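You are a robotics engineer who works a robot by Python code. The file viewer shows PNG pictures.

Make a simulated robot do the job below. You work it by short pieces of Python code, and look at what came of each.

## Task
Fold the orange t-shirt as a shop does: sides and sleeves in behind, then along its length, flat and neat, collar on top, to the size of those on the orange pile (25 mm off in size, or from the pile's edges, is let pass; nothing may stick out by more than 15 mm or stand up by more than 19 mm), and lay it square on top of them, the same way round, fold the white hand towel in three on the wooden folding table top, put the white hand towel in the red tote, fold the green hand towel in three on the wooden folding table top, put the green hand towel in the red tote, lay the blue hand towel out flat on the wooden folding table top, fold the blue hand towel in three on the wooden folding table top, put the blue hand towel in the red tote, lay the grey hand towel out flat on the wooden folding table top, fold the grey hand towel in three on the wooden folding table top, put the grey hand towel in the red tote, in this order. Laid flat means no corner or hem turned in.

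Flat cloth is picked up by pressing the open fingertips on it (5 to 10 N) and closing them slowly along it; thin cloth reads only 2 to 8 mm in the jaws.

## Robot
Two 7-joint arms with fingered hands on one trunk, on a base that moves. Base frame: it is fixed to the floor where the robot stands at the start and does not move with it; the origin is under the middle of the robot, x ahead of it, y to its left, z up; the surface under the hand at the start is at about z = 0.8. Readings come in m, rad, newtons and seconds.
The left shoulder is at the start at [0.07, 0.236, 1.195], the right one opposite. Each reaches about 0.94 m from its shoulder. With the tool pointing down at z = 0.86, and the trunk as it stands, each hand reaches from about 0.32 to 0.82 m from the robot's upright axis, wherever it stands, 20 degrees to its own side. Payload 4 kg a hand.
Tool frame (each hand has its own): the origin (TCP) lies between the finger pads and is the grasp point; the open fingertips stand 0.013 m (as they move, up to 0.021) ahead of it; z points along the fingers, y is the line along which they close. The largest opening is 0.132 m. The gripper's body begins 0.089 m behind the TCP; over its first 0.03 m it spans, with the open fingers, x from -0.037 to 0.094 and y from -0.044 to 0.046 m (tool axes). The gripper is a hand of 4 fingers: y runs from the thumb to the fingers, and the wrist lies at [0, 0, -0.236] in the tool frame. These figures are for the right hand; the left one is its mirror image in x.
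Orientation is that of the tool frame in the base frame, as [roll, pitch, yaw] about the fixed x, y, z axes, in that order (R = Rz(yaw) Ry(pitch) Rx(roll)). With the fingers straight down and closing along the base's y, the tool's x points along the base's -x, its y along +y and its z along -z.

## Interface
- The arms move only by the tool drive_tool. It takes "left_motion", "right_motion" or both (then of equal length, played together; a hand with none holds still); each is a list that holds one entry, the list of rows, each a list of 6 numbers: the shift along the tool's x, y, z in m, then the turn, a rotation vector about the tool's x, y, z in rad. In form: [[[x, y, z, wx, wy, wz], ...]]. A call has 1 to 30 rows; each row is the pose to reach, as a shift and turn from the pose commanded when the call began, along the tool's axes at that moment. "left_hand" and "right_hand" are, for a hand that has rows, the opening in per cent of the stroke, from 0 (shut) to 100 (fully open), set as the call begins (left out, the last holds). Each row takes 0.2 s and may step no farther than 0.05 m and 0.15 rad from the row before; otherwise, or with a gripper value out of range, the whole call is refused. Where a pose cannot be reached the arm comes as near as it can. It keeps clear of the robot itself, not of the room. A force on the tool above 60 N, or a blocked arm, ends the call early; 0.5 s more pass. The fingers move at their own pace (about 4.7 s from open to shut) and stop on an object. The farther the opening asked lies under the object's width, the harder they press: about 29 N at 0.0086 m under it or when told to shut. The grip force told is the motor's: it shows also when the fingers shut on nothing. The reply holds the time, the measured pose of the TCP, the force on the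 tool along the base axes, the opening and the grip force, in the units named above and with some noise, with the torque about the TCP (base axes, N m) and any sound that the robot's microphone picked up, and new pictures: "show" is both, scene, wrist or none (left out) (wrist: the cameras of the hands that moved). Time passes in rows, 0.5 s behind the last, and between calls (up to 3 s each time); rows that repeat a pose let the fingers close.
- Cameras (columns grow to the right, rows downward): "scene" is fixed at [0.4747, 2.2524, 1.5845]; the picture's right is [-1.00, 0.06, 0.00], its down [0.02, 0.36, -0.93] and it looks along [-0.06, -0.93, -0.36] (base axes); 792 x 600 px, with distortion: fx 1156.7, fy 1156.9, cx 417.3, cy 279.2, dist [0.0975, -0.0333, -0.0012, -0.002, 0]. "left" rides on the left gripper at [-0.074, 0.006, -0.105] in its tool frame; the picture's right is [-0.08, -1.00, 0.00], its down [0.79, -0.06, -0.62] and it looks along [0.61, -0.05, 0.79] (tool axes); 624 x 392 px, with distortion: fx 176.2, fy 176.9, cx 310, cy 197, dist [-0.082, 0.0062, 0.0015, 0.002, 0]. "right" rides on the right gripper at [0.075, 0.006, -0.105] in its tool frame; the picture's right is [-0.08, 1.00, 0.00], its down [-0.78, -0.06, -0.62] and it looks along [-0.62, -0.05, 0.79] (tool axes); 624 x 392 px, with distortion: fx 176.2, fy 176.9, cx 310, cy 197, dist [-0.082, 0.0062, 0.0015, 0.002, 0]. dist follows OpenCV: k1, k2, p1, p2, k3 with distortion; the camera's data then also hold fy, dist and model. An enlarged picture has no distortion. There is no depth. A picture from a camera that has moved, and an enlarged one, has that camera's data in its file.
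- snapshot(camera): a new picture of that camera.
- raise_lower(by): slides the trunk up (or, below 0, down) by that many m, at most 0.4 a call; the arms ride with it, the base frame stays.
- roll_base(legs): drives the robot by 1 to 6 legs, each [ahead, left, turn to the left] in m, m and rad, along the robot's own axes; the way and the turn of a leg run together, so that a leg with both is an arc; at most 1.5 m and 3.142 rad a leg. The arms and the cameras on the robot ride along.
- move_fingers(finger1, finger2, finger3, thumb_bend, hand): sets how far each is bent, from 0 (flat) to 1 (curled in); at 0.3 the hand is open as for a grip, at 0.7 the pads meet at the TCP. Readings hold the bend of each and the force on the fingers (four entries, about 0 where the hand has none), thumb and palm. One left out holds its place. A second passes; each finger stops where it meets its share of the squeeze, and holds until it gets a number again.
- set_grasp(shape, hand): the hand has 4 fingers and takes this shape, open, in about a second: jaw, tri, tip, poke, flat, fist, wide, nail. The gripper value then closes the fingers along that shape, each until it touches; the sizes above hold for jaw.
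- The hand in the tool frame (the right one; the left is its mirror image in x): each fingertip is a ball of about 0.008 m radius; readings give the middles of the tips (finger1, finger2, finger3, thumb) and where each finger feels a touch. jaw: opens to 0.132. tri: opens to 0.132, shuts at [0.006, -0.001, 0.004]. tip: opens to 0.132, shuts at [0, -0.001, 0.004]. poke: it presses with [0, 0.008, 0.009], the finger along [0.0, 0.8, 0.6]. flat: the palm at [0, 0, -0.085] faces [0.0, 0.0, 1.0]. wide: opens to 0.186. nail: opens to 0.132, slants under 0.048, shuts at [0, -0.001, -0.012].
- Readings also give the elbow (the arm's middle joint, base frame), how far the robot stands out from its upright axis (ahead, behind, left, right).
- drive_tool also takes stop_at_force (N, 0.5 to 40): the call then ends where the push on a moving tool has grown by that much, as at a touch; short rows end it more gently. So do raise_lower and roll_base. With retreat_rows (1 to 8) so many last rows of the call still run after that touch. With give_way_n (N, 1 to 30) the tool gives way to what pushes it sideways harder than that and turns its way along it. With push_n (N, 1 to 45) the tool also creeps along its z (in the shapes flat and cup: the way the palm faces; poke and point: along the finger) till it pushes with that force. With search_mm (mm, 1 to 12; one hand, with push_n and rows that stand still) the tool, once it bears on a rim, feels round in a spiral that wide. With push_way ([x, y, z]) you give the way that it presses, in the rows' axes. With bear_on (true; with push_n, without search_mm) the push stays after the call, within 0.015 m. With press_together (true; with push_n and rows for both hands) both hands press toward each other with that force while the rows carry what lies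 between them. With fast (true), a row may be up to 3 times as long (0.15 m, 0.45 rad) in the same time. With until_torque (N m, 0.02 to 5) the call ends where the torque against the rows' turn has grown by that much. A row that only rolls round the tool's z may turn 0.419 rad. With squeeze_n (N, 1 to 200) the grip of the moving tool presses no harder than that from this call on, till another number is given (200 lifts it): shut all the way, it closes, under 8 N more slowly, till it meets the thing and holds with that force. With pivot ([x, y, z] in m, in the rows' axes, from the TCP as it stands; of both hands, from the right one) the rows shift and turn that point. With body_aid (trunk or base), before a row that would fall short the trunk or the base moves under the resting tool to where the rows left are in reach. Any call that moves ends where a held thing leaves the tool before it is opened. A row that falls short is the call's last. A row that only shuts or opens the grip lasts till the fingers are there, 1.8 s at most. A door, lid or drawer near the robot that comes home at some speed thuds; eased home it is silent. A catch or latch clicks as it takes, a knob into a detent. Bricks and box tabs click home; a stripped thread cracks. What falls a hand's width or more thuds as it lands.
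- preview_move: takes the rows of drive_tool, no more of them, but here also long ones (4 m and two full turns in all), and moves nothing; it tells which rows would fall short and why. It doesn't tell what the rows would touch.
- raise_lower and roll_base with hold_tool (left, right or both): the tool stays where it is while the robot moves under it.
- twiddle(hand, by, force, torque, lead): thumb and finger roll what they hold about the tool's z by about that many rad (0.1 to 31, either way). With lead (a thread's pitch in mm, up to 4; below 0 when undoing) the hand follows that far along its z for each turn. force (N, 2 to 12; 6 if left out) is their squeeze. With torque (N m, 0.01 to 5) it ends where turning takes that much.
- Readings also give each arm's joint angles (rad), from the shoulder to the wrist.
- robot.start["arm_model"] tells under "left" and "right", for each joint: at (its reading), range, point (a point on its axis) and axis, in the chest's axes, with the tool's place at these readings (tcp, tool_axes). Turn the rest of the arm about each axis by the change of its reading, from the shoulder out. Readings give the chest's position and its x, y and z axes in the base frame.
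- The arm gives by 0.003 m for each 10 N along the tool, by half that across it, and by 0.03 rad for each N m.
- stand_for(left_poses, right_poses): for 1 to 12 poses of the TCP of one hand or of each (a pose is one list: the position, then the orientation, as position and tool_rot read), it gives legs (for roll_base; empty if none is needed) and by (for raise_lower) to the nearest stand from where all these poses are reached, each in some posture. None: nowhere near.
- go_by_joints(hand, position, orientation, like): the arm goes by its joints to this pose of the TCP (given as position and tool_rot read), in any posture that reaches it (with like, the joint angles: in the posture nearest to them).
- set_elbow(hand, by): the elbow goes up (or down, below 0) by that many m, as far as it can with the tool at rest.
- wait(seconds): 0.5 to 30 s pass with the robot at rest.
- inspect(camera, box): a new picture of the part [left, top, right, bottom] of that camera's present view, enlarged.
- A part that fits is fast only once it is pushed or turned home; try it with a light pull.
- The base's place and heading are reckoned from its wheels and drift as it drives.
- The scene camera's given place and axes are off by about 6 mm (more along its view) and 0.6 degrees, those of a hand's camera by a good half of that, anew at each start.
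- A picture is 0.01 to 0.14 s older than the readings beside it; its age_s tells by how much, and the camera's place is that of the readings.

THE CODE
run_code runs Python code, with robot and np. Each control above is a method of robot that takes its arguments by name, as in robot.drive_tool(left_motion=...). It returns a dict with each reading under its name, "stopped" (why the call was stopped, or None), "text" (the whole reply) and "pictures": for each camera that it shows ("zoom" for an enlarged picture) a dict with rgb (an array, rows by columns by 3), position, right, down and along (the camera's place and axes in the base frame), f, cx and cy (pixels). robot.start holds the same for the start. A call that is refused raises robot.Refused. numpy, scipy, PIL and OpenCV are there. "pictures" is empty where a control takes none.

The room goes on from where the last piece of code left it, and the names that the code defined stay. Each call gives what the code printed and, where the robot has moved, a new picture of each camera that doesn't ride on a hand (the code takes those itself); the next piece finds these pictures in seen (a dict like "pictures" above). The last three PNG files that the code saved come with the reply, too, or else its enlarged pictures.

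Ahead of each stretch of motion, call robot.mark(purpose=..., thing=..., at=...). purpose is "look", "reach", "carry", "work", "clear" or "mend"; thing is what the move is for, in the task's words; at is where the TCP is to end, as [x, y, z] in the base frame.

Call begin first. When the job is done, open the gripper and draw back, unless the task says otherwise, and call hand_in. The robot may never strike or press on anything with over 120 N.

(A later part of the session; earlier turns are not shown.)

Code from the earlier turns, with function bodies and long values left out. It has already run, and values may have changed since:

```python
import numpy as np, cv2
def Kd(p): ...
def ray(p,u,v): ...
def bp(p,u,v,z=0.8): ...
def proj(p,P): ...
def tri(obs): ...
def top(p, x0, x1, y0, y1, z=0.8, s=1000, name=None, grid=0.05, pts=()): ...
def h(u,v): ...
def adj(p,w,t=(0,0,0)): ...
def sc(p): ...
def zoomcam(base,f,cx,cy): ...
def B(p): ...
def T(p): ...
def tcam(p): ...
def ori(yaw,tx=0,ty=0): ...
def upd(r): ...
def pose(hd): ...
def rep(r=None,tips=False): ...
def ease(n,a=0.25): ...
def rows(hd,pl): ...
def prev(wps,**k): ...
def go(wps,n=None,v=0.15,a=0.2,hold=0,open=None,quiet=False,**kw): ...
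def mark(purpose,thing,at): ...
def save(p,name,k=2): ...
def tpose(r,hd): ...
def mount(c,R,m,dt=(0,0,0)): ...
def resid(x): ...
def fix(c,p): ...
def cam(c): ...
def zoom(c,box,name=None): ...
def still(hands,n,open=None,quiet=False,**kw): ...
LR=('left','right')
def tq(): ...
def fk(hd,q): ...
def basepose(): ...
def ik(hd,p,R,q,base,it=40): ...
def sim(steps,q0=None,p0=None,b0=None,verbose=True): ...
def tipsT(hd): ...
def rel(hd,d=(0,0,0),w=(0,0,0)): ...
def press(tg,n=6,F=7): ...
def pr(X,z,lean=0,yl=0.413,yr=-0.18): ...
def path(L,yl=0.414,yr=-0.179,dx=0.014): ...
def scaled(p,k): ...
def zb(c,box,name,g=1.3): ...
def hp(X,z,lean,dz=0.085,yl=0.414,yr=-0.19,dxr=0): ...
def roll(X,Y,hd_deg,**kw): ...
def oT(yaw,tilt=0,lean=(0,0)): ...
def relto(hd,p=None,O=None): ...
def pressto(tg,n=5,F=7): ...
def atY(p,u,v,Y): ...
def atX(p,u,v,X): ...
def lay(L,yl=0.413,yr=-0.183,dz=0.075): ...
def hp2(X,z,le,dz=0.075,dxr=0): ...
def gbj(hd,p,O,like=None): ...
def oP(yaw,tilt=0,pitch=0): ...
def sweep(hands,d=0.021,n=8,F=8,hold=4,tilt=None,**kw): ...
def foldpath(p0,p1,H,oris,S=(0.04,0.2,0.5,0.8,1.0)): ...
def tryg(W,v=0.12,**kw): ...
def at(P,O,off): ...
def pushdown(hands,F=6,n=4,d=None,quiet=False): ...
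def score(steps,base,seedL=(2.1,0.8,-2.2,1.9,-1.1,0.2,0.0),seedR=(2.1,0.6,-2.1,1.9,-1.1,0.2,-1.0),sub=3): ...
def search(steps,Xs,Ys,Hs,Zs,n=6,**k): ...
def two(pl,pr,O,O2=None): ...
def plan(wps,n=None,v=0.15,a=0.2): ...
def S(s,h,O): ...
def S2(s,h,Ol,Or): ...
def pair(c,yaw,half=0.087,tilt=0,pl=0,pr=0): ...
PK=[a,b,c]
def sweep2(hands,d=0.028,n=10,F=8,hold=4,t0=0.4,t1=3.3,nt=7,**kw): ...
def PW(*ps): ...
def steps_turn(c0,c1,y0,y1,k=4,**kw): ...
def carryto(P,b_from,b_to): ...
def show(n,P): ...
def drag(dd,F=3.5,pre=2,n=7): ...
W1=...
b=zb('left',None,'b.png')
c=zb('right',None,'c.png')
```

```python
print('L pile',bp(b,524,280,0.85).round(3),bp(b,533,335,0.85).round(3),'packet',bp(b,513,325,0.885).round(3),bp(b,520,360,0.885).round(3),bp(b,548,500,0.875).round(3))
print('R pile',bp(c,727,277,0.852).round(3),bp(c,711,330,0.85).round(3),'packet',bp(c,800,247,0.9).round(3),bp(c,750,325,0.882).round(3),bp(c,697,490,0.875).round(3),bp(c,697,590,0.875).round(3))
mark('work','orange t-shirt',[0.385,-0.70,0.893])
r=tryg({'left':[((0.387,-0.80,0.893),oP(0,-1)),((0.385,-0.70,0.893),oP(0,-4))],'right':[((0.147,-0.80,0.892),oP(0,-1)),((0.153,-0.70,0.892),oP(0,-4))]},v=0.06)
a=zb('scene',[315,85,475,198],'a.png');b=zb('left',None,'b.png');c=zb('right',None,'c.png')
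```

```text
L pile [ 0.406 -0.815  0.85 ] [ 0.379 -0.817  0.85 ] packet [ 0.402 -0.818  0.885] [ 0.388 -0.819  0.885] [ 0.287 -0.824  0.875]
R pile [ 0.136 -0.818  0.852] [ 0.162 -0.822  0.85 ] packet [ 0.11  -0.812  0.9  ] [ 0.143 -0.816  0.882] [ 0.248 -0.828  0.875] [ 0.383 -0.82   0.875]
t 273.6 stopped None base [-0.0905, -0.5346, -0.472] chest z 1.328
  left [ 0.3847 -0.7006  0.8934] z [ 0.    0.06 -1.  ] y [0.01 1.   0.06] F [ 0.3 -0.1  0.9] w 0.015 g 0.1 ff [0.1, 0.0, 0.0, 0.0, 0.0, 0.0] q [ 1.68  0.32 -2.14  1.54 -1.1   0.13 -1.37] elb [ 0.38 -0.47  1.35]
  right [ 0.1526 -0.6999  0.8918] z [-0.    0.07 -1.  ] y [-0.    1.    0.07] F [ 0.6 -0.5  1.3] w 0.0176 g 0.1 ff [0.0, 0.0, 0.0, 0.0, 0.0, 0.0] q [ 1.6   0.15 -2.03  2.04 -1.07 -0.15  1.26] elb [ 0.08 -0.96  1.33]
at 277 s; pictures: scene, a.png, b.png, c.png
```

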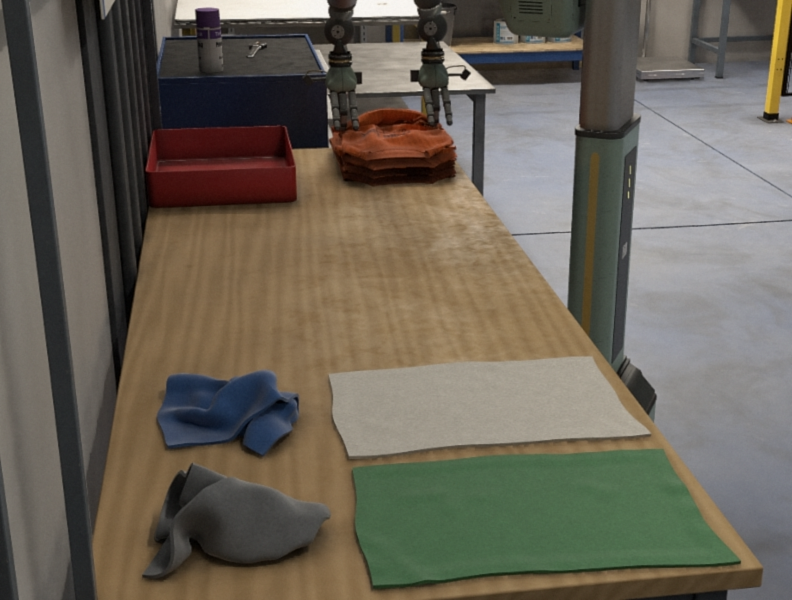

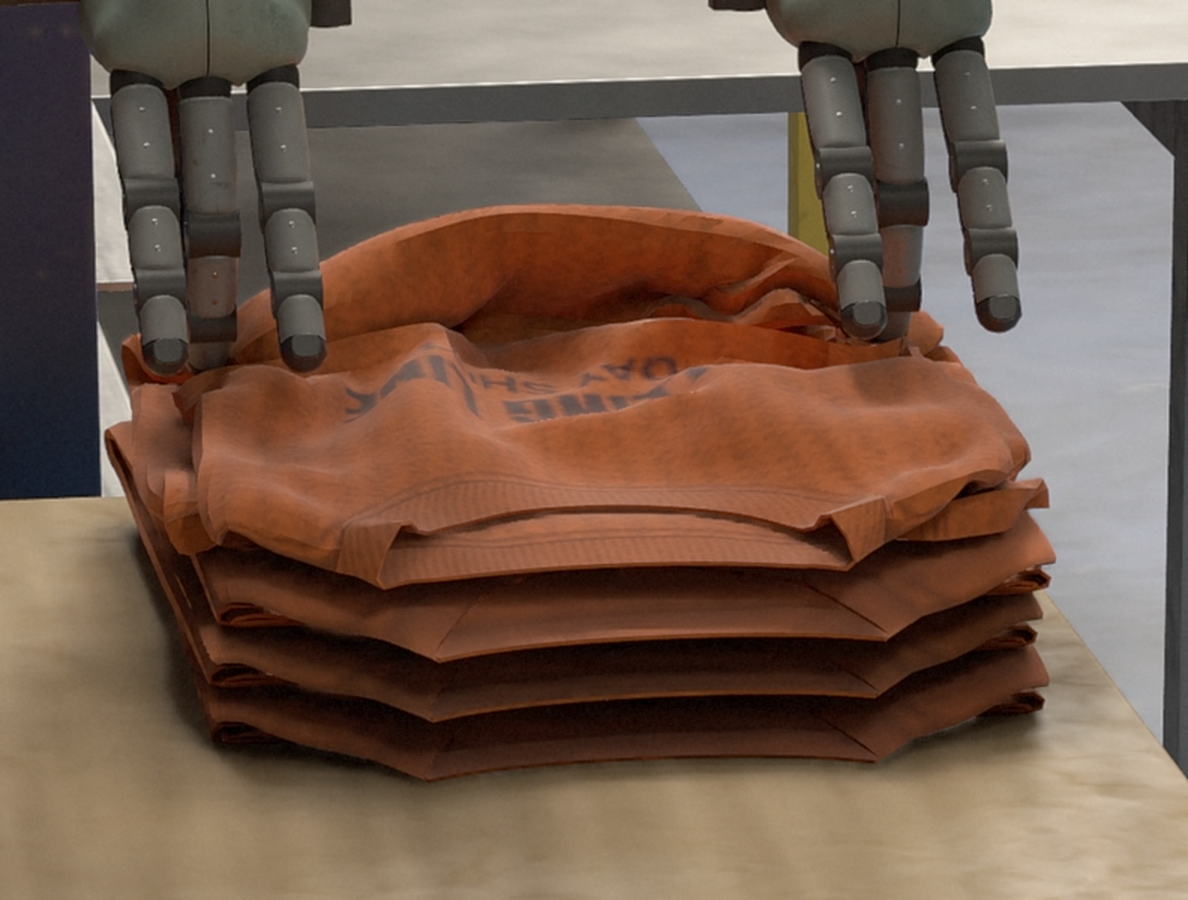

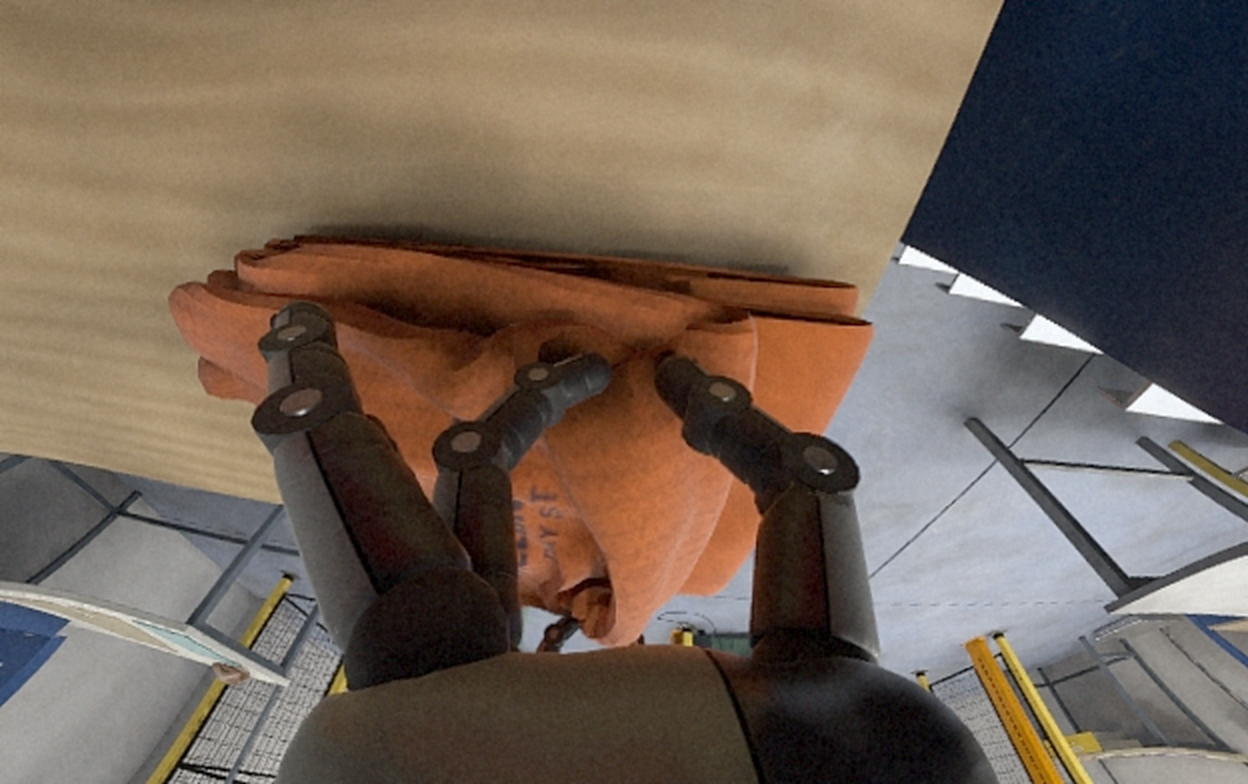

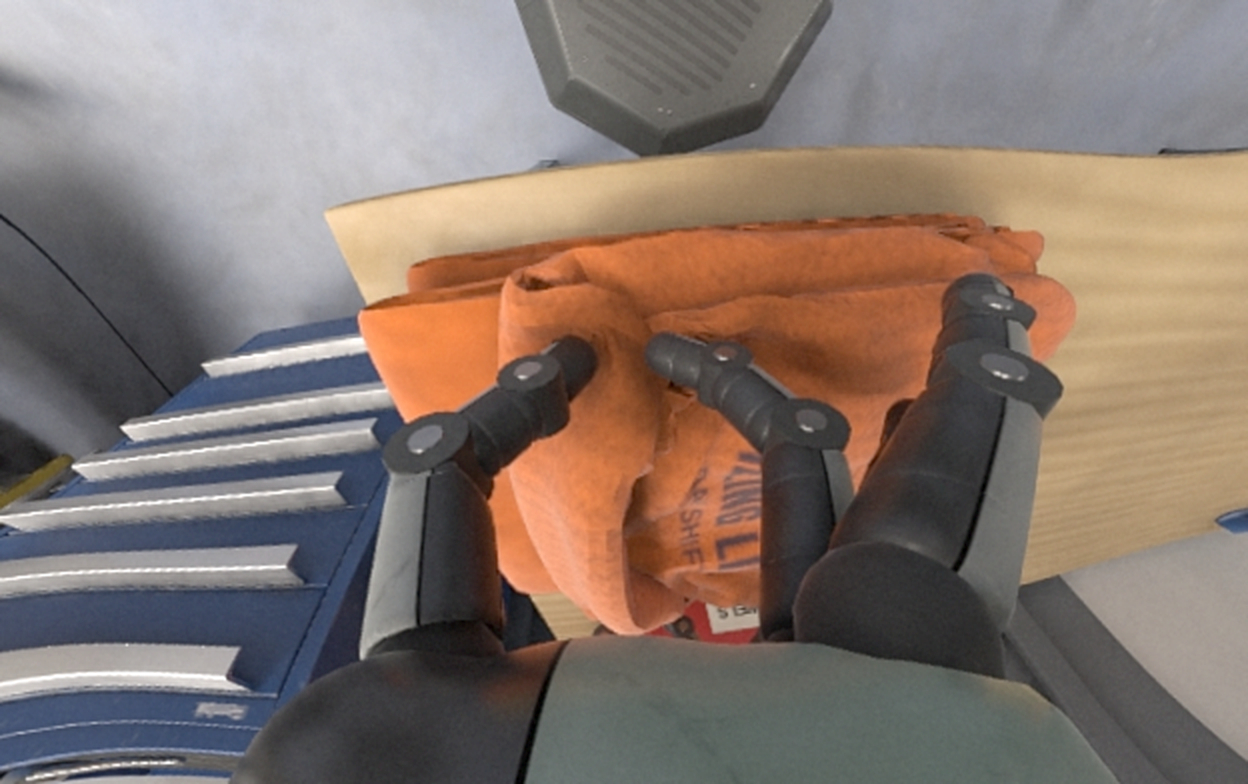

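```python
mark('mend','orange t-shirt',[0.372,-0.86,0.92])
OFF=np.array([0,0.103,-0.012])
def idle(x,y,z,t,yaw=0): return at((x,y,z),oP(yaw,t),OFF)
W={'left':[((0.382,-0.712,0.925),oP(0,6)),idle(0.372,-0.635,0.892,24),idle(0.372,-0.66,0.886,26),idle(0.372,-0.775,0.887,26)],
   'right':[((0.156,-0.712,0.925),oP(0,6)),idle(0.162,-0.635,0.892,24),idle(0.162,-0.66,0.885,26),idle(0.162,-0.775,0.886,26)]}
r=tryg(W,v=0.07)
a=zb('scene',[315,85,475,198],'a.png');b=zb('left',None,'b.png');c=zb('right',None,'c.png')
```

```text
t 282.8 stopped None base [-0.0905, -0.5346, -0.472] chest z 1.3291
  left [ 0.3725 -0.8726  0.9196] z [-0.   -0.43 -0.9 ] y [-0.    0.9  -0.43] F [0.1 0.4 0. ] w 0.015 g 0.1 ff [0.0, 0.1, 0.0, 0.0, 0.1, 0.0] q [ 1.56  0.31 -1.97  1.46 -0.73 -0.04 -1.42] elb [ 0.38 -0.47  1.31]
  right [ 0.1615 -0.8732  0.9211] z [-0.01 -0.44 -0.9 ] y [ 0.    0.9  -0.44] F [ 0.9 -0.4 -0.6] w 0.0169 g 0.1 ff [0.0, 0.1, 0.0, 0.0, 0.0, 0.0] q [ 1.85  0.   -2.31  2.01 -1.23 -0.13  1.36] elb [ 0.09 -0.92  1.4 ]
at 286 s; pictures: scene, a.png, b.png, c.png
```

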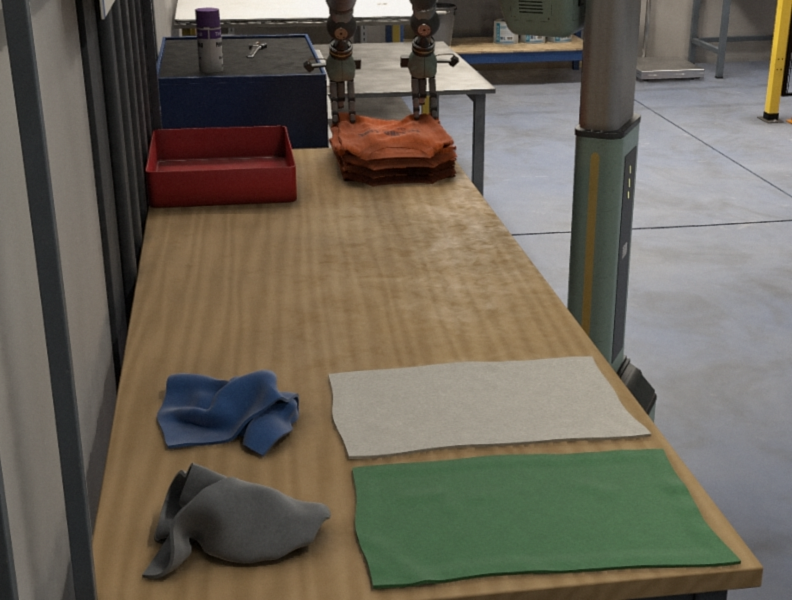

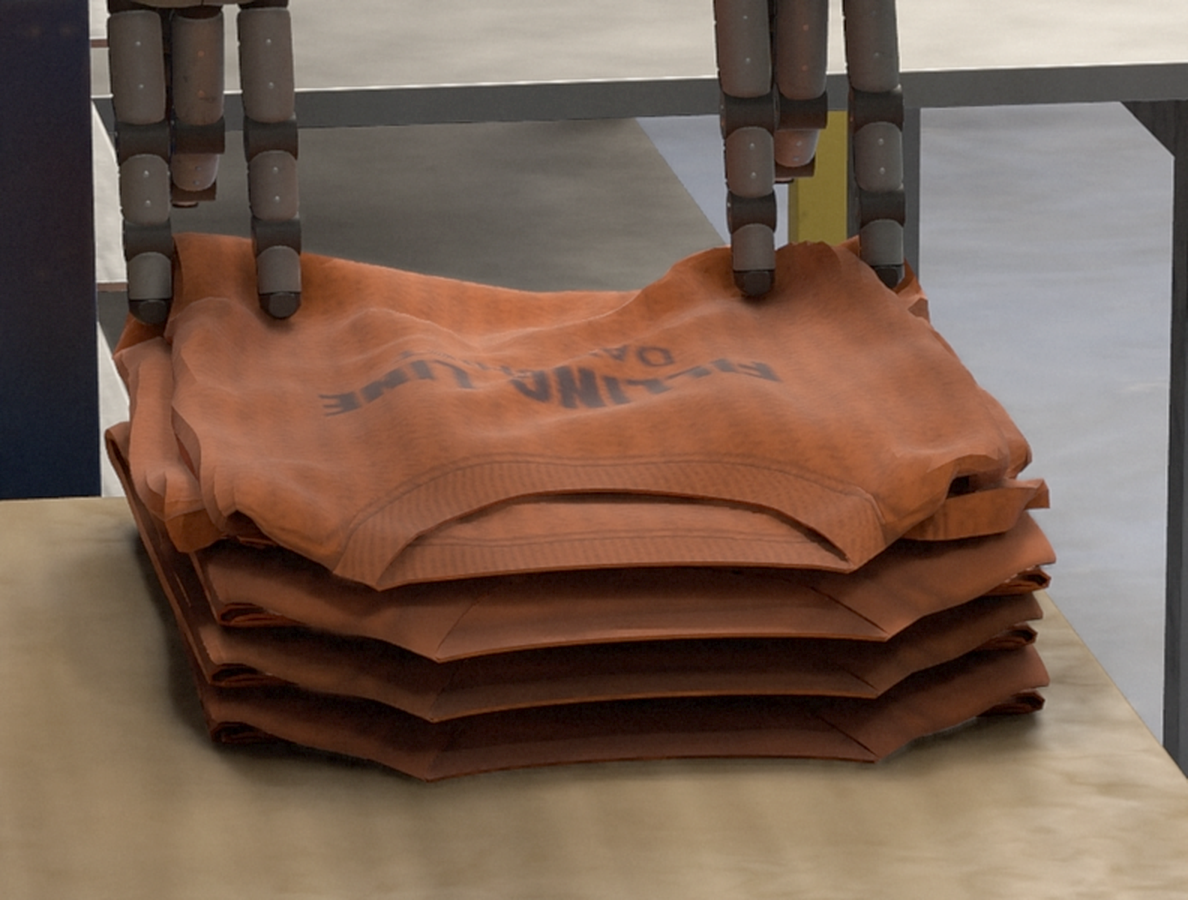

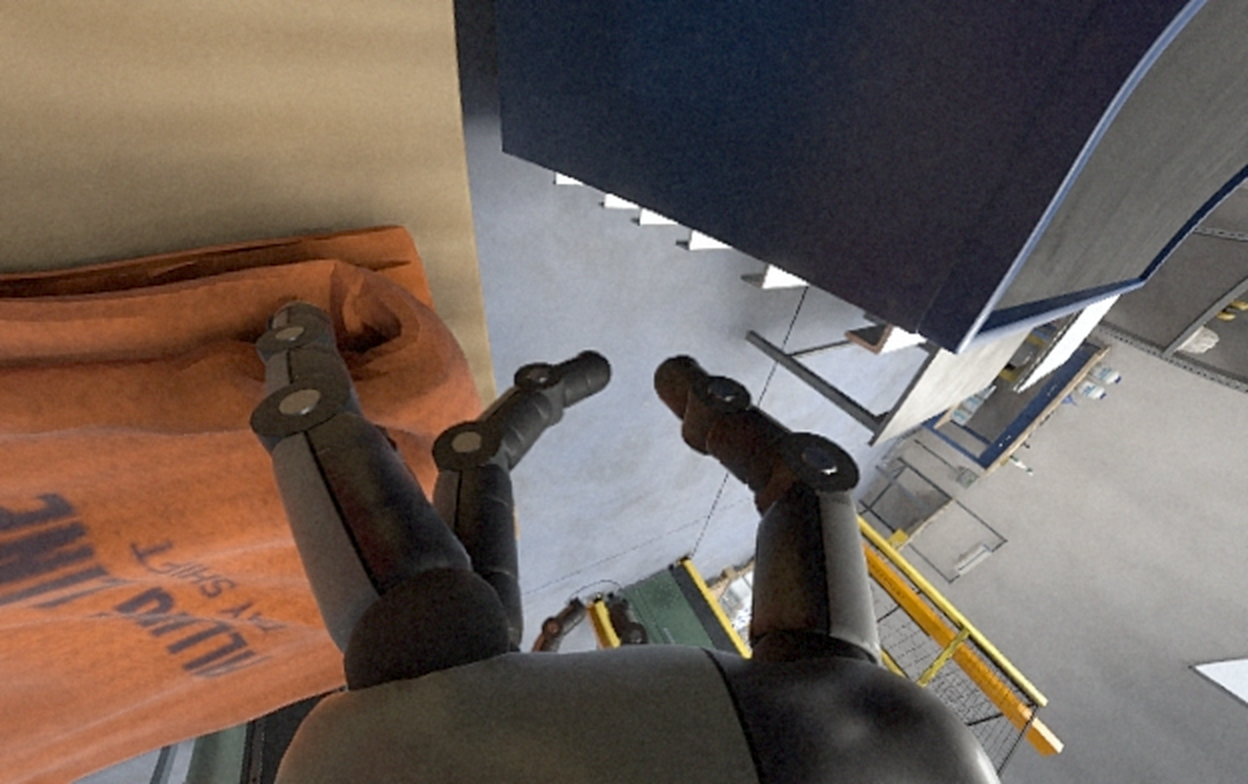

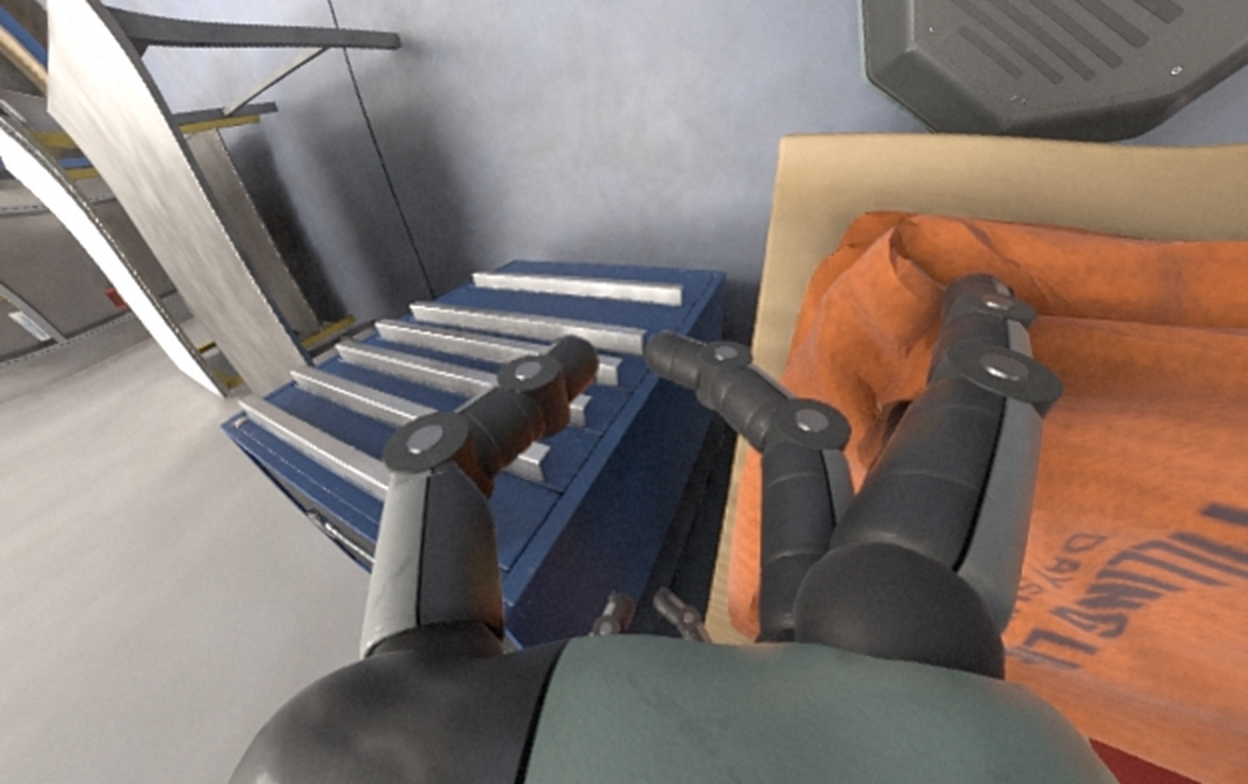

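```python
print(tri([(b,958,352),(c,510,612)]),tri([(b,503,152),(c,724,272)]))
W={'left':[idle(0.369,-0.80,0.883,24),idle(0.369,-0.822,0.876,21)],'right':[idle(0.165,-0.80,0.882,24),idle(0.165,-0.822,0.875,21)]}
r=tryg(W,v=0.04)
a=zb('scene',[315,85,475,198],'a.png');b=zb('left',None,'b.png');c=zb('right',None,'c.png')
```

```text
(array([ 0.39700945, -0.97539051,  0.969182  ]), [np.float64(0.0042013452695628915), np.float64(0.004201345269562731)]) (array([ 0.39425319, -0.98177712,  0.15425315]), [np.float64(0.008283476714403477), np.float64(0.008283476714403583)])
t 291.5 stopped None base [-0.0905, -0.5346, -0.472] chest z 1.3288
  left [ 0.3685 -0.9232  0.9024] z [-0.   -0.36 -0.93] y [ 0.    0.93 -0.36] F [0.3 0.2 0.3] w 0.015 g 0.0 ff [0.0, 0.0, 0.0, 0.1, 0.0, 0.1] q [ 1.53  0.09 -1.98  1.16 -0.8   0.08 -1.44] elb [ 0.34 -0.54  1.3 ]
  right [ 0.1648 -0.9232  0.9001] z [ 0.01 -0.36 -0.93] y [-0.    0.93 -0.36] F [ 0.4  0.1 -0.6] w 0.0169 g 0.1 ff [0.0, 0.0, 0.1, 0.0, 0.0, 0.0] q [ 1.79  0.23 -2.31  1.96 -1.18 -0.22  1.11] elb [ 0.05 -0.99  1.38]
at 291 s; pictures: scene, a.png, b.png, c.png
```

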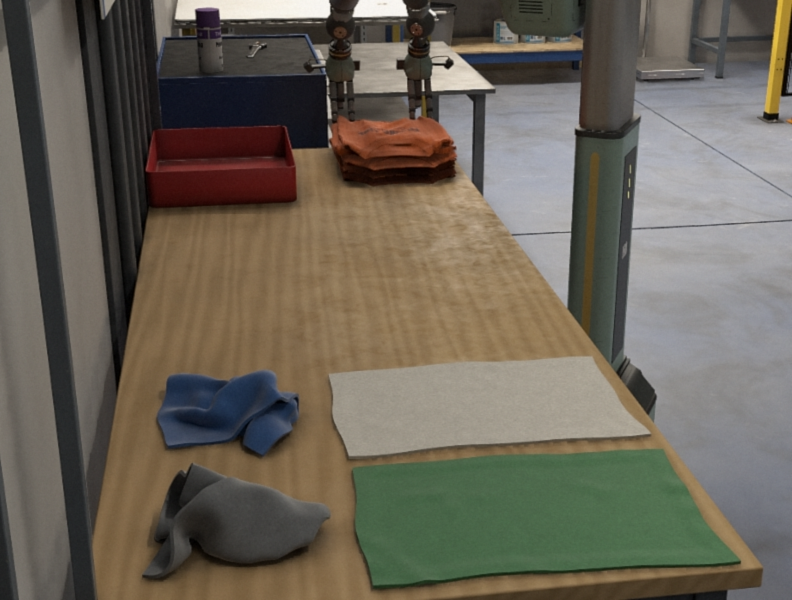

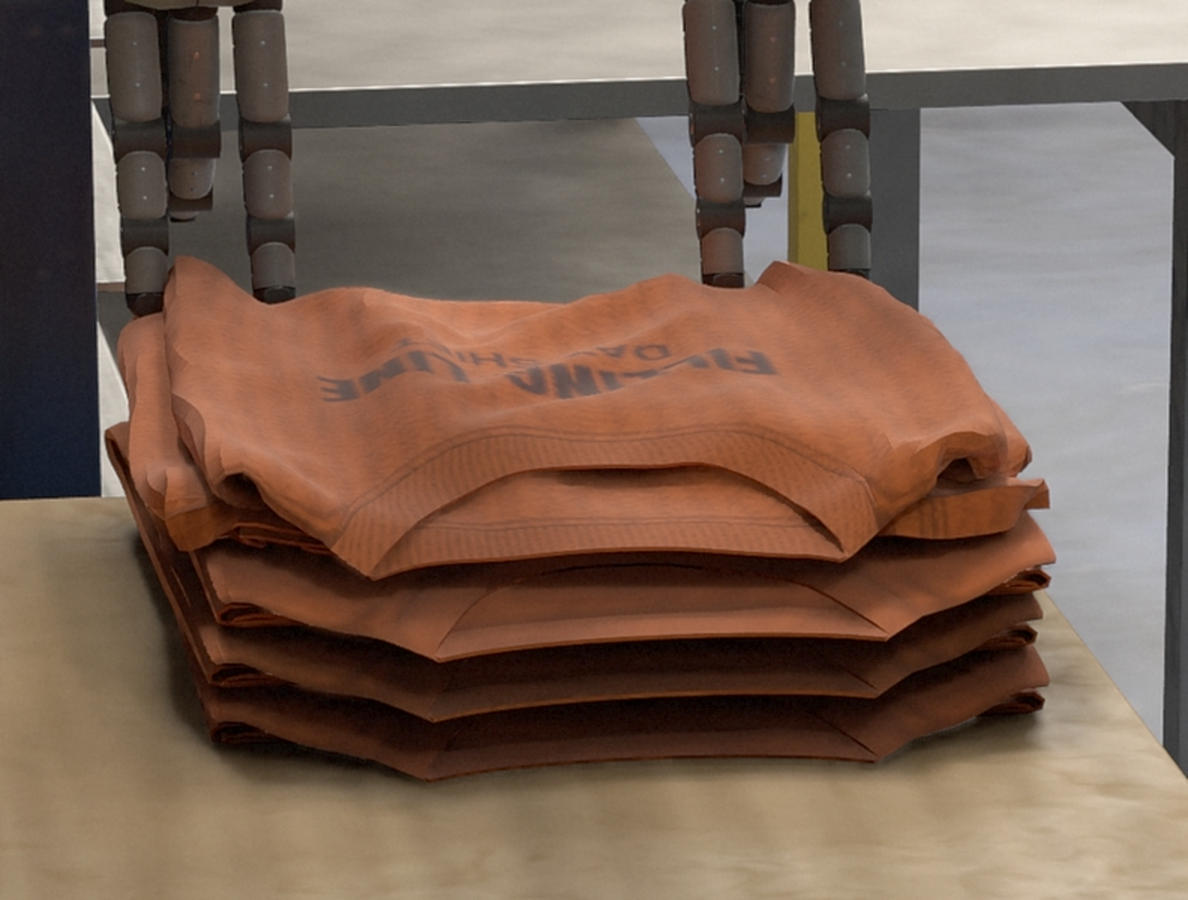

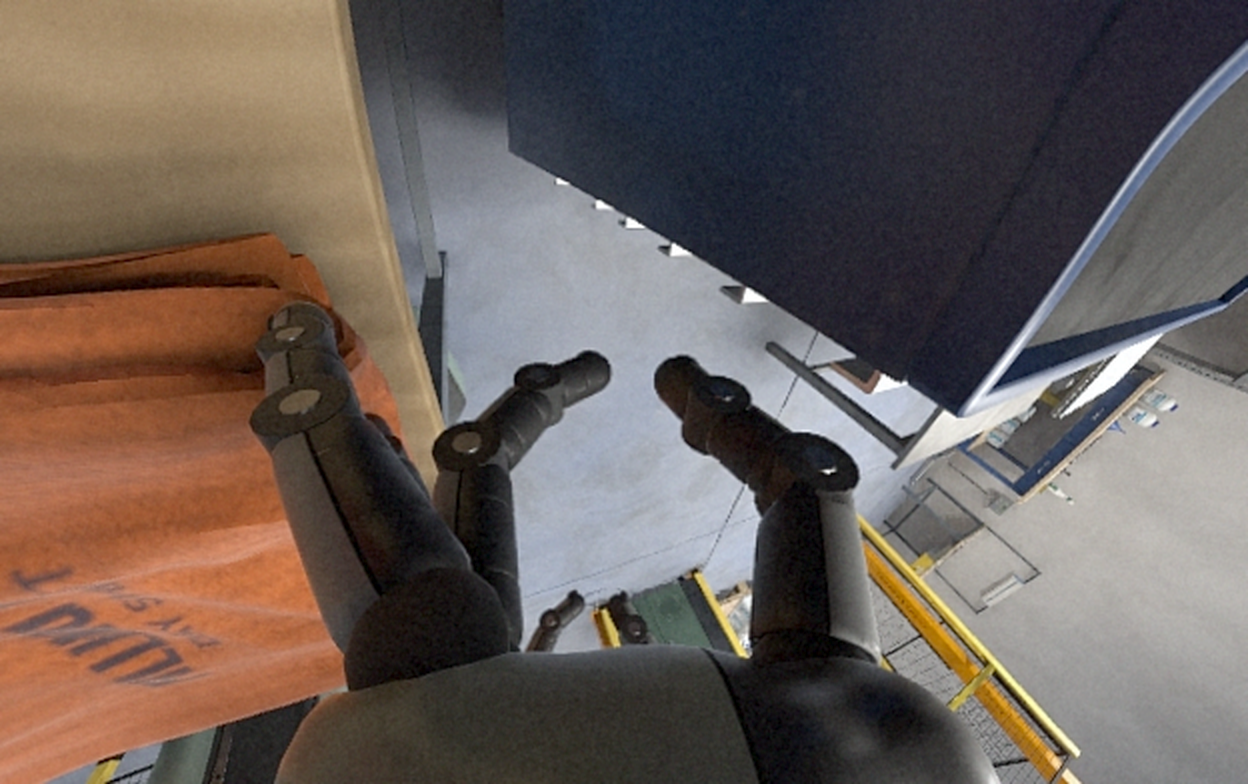

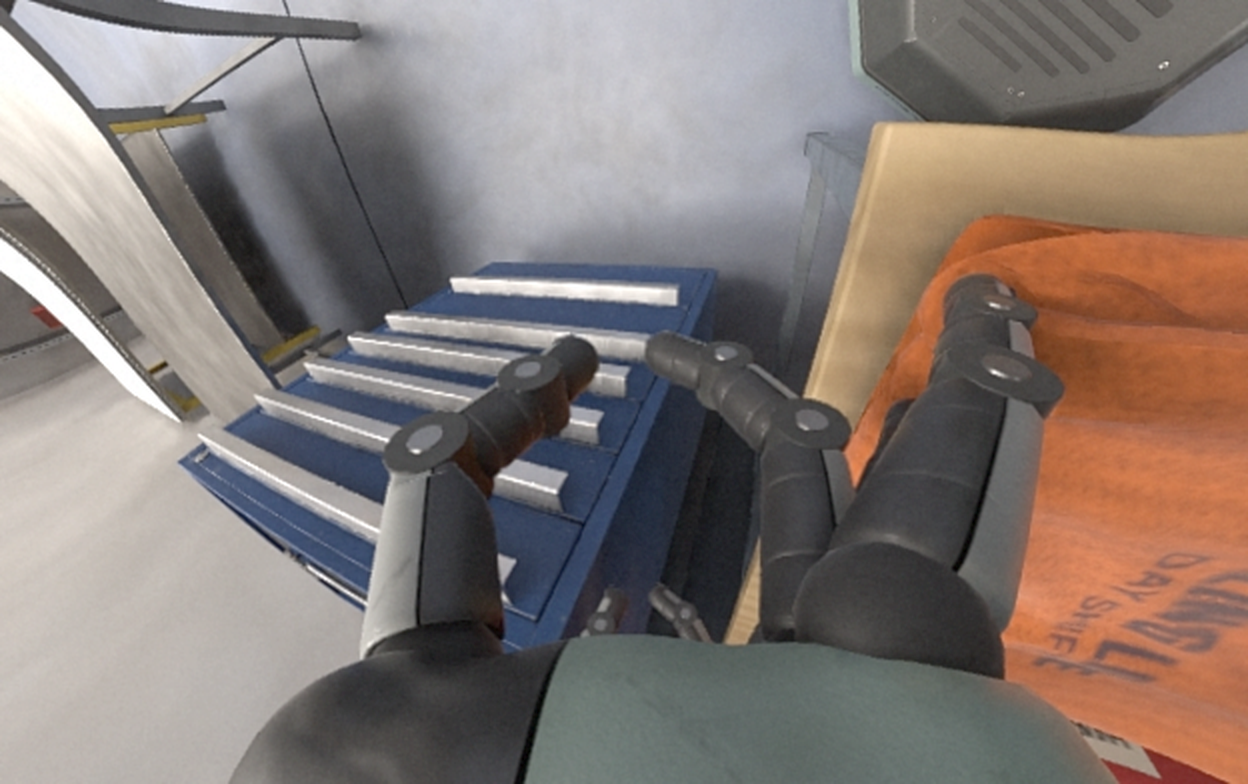

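```python
mark('clear','orange t-shirt',[0.37,-0.65,1.04])
W={'left':[idle(0.369,-0.822,0.93,18),((0.37,-0.80,1.0),oP(0,5)),((0.37,-0.65,1.04),oP(0))],'right':[idle(0.165,-0.822,0.93,18),((0.18,-0.80,1.0),oP(0,5)),((0.19,-0.66,1.04),oP(0))]}
r=tryg(W,v=0.15,open=45)
a=zb('scene',[315,85,475,198],'a.png');b=zb('left',[170,20,450,230],'b.png');c=zb('right',[170,20,450,230],'c.png')
```

```text
t 294.9 stopped None base [-0.0905, -0.5346, -0.472] chest z 1.3282
  left [ 0.3699 -0.6499  1.0408] z [ 0.01 -0.   -1.  ] y [-0.  1. -0.] F [0.1 0.1 0.2] w 0.0587 g 0.1 ff [0.1, 0.0, 0.0, 0.1, 0.1, 0.0] q [ 1.97  0.58 -2.02  1.93 -1.25  0.22 -1.26] elb [ 0.38 -0.37  1.44]
  right [ 0.1904 -0.6586  1.0395] z [-0.   -0.01 -1.  ] y [-0.    1.   -0.01] F [-0.2  0.5  0.4] w 0.0585 g 0.1 ff [0.0, 0.1, 0.1, 0.0, 0.0, 0.0] q [ 1.95 -0.   -1.82  2.03 -1.19  0.23  1.46] elb [ 0.09 -0.91  1.45]
at 295 s; pictures: scene, a.png, b.png, c.png
```

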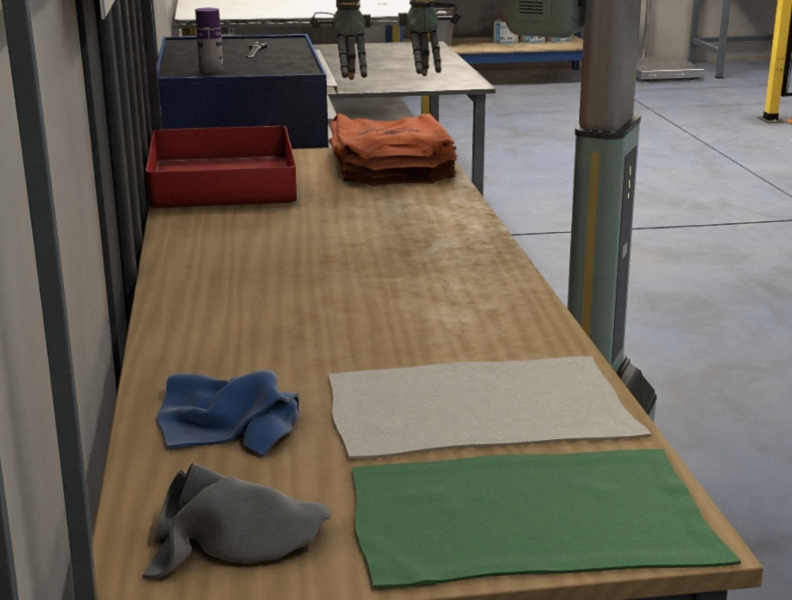

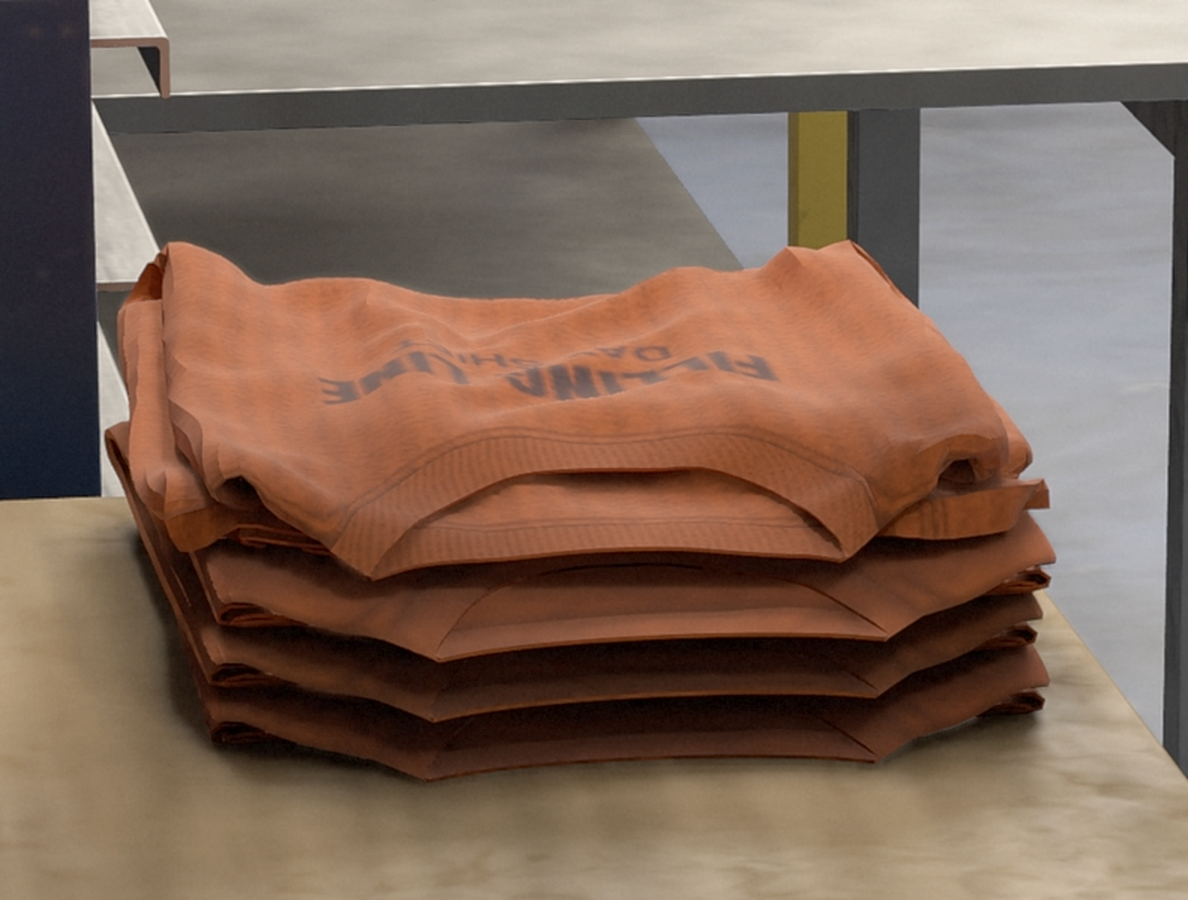

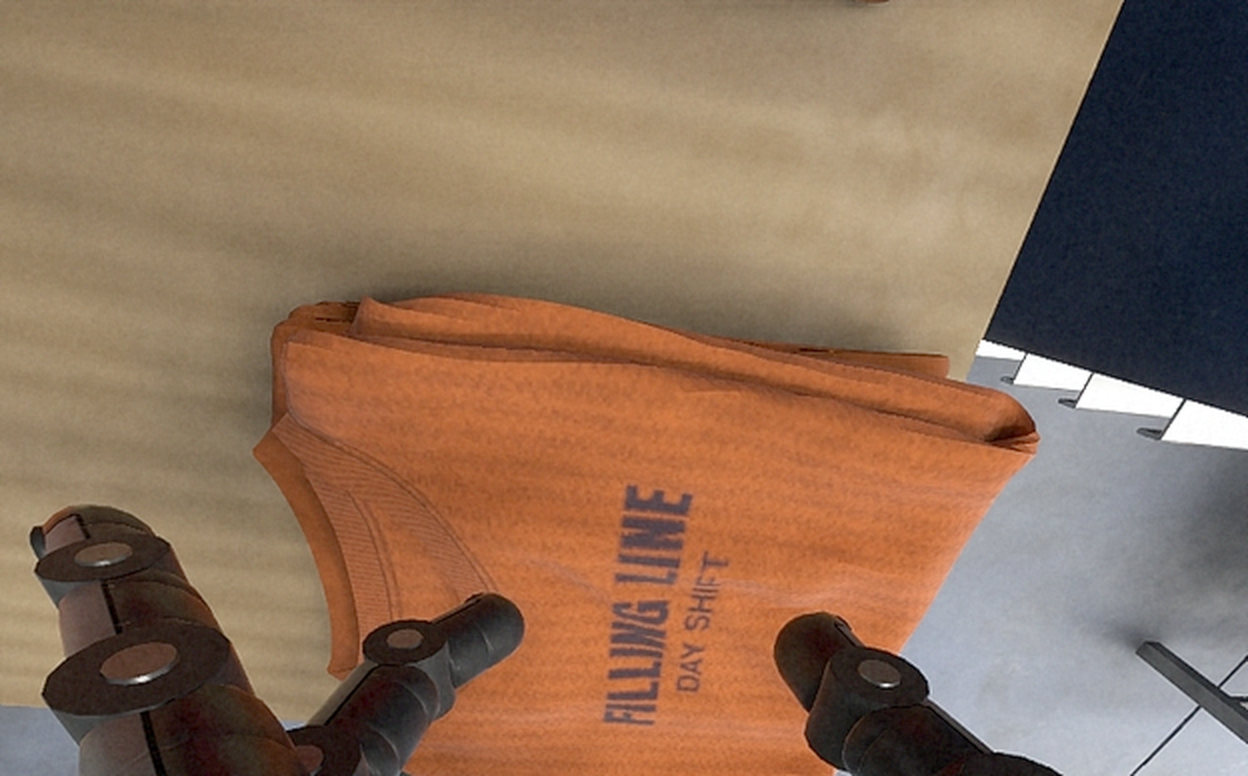

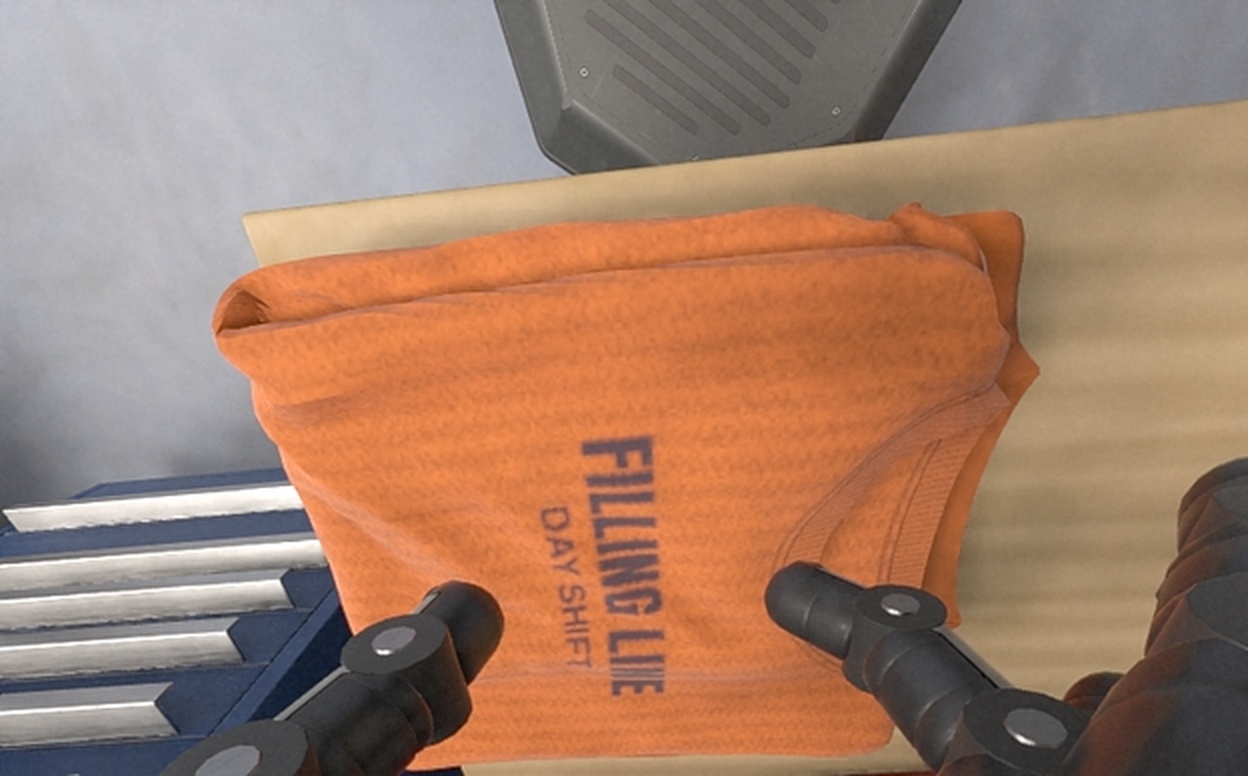

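```python
def shifted(cm,d):
    q=dict(cm);q['position']=np.array(cm['position'])+np.array(d);return q
# tie each hand camera to the scene camera at the pile's own collar tips
tipF=bp(a,438,661,0.849);tipN=bp(a,886,639,0.849)
bs=shifted(b,(tipF+tipN)/2-(bp(b,252,452,0.849)+bp(b,329,672,0.849))/2);cs=shifted(c,(tipF+tipN)/2-(bp(c,1040,370,0.849)+bp(c,958,624,0.849))/2)
print('pile tips',tipF.round(3),tipN.round(3))
show('my tip far',tri([(a,375,578),(bs,272,432)]));show('my tip near',tri([(a,843,560),(cs,1008,402)]))
show('far corner',tri([(a,168,243),(bs,1036,452)]));show('near corner',tri([(a,850,240),(cs,216,335)]))
show('E',tri([(a,327,403),(bs,627,488)]));show('F',tri([(a,775,379),(cs,651,438)]))
show('pile fold far (lower shirt)',tri([(a,107,430),(bs,946,358)]))
show('hem corner near',tri([(a,1044,480),(cs,917,203)]))
for nm,u,v,Y in [('fold mid top',520,298,-0.79),('bump',360,280,-0.75),('ridge near',690,268,-0.76),('peak near',790,247,-0.77),('sh far',200,435,-0.5),('sh near',960,435,-0.5),('collar top',500,428,-0.54)]: print(nm,atY(a,u,v,Y).round(3))
print('fold mid',bp(bs,935,600,0.875).round(3),bp(cs,320,530,0.875).round(3))
print('sides',bp(bs,470,293,0.875).round(3),bp(bs,1000,390,0.875).round(3),bp(cs,790,207,0.875).round(3),bp(cs,280,262,0.875).round(3),'pile',bp(bs,320,302,0.845).round(3),bp(cs,1018,213,0.857).round(3))
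PP2=[a,b,c]
```

```text
pile tips [ 0.349 -0.423  0.849] [ 0.203 -0.429  0.849]
my tip far [ 0.3658 -0.4491  0.8698] [0.0003 0.0003]
my tip near [ 0.2126 -0.4499  0.8697] [0.0012 0.0012]
far corner [ 0.3971 -0.7909  0.9035] [0.0013 0.0013]
near corner [ 0.1561 -0.7776  0.8998] [0.0004 0.0004]
E [ 0.3606 -0.6178  0.8864] [0.0011 0.0011]
F [ 0.2095 -0.613   0.8902] [0.0001 0.0001]
pile fold far (lower shirt) [ 0.4218 -0.7692  0.8418] [0.0015 0.0015]
hem corner near [ 0.1368 -0.5109  0.8782] [0.0005 0.0005]
fold mid top [ 0.273 -0.79   0.88 ]
bump [ 0.335 -0.75   0.897]
ridge near [ 0.216 -0.76   0.895]
peak near [ 0.179 -0.77   0.9  ]
sh far [ 0.416 -0.5    0.906]
sh near [ 0.167 -0.5    0.897]
collar top [ 0.313 -0.54   0.895]
fold mid [ 0.306 -0.799  0.875] [ 0.247 -0.787  0.875]
sides [ 0.43  -0.548  0.875] [ 0.414 -0.782  0.875] [ 0.135 -0.557  0.875] [ 0.136 -0.756  0.875] pile [ 0.418 -0.474  0.845] [ 0.143 -0.462  0.857]
at 295 s; pictures: none, as the robot has not moved
```

```python
for Yr in (-0.60,-0.62):
    W={'left':[((0.405,-0.61,0.96),oP(70,-8)),((0.408,-0.60,0.915),oP(90,-10)),((0.408,-0.60,0.875),oP(90,-10)),((0.405,-0.58,0.88),oP(90,-10))],
       'right':[((0.14,Yr-0.01,0.96),oP(70,4)),((0.131,Yr,0.915),oP(90,6)),((0.131,Yr,0.875),oP(90,6)),((0.128,Yr+0.02,0.88),oP(90,6))]}
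    prev(W)
    sim([(None,{h:W[h][k] for h in LR}) for k in (0,1,3)])
```

```text
every row is in reach
left fingertips at the last pose, as now bent (base frame): [[0.357, -0.526, 0.909], [0.418, -0.544, 0.881], [0.362, -0.572, 0.907], [0.493, -0.537, 0.869]]
right fingertips at the last pose, as now bent (base frame): [[0.079, -0.598, 0.882], [0.145, -0.569, 0.871], [0.077, -0.552, 0.88], [0.22, -0.562, 0.88]]
base [ -0.14  -0.52 -32.29   1.33] gap 0.19 | l err 0.000 q [1.8, 0.6, -2.1, 1.7, -1.2, 0.3, -0.3] elb [0.39, -0.37, 1.38] | r err 0.000 q [1.9, -0.2, -2.0, 2.1, -1.0, -0.0, 0.5] elb [0.12, -0.84, 1.43]
base [ -0.14  -0.52 -32.29   1.33] gap 0.27 | l err 0.000 q [1.7, 0.7, -2.1, 1.6, -1.1, 0.2, -0.1] elb [0.39, -0.35, 1.35] | r err 0.000 q [1.8, -0.3, -2.1, 2.1, -1.0, -0.2, 0.2] elb [0.13, -0.83, 1.39]
base [ -0.14  -0.52 -32.29   1.33] gap 0.28 | l err 0.000 q [1.6, 0.7, -2.1, 1.6, -1.1, 0.2, -0.1] elb [0.39, -0.34, 1.33] | r err 0.000 q [1.6, -0.3, -2.1, 2.0, -1.1, -0.3, 0.1] elb [0.13, -0.82, 1.33]
every row is in reach
left fingertips at the last pose, as now bent (base frame): [[0.357, -0.526, 0.909], [0.418, -0.544, 0.881], [0.362, -0.572, 0.907], [0.493, -0.537, 0.869]]
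right fingertips at the last pose, as now bent (base frame): [[0.081, -0.618, 0.882], [0.146, -0.589, 0.871], [0.078, -0.572, 0.88], [0.222, -0.582, 0.88]]
base [ -0.14  -0.52 -32.29   1.33] gap 0.19 | l err 0.000 q [1.8, 0.6, -2.1, 1.7, -1.2, 0.3, -0.3] elb [0.39, -0.37, 1.38] | r err 0.000 q [1.9, -0.2, -2.0, 2.1, -1.0, -0.0, 0.5] elb [0.11, -0.85, 1.43]
base [ -0.14  -0.52 -32.29   1.33] gap 0.27 | l err 0.000 q [1.7, 0.7, -2.1, 1.6, -1.1, 0.2, -0.1] elb [0.39, -0.35, 1.35] | r err 0.000 q [1.8, -0.2, -2.1, 2.1, -1.0, -0.2, 0.1] elb [0.12, -0.85, 1.39]
base [ -0.14  -0.52 -32.29   1.33] gap 0.28 | l err 0.000 q [1.6, 0.7, -2.1, 1.6, -1.1, 0.2, -0.1] elb [0.39, -0.34, 1.33] | r err 0.000 q [1.6, -0.3, -2.1, 2.0, -1.1, -0.3, 0.1] elb [0.13, -0.84, 1.34]
at 295 s; pictures: scene
```

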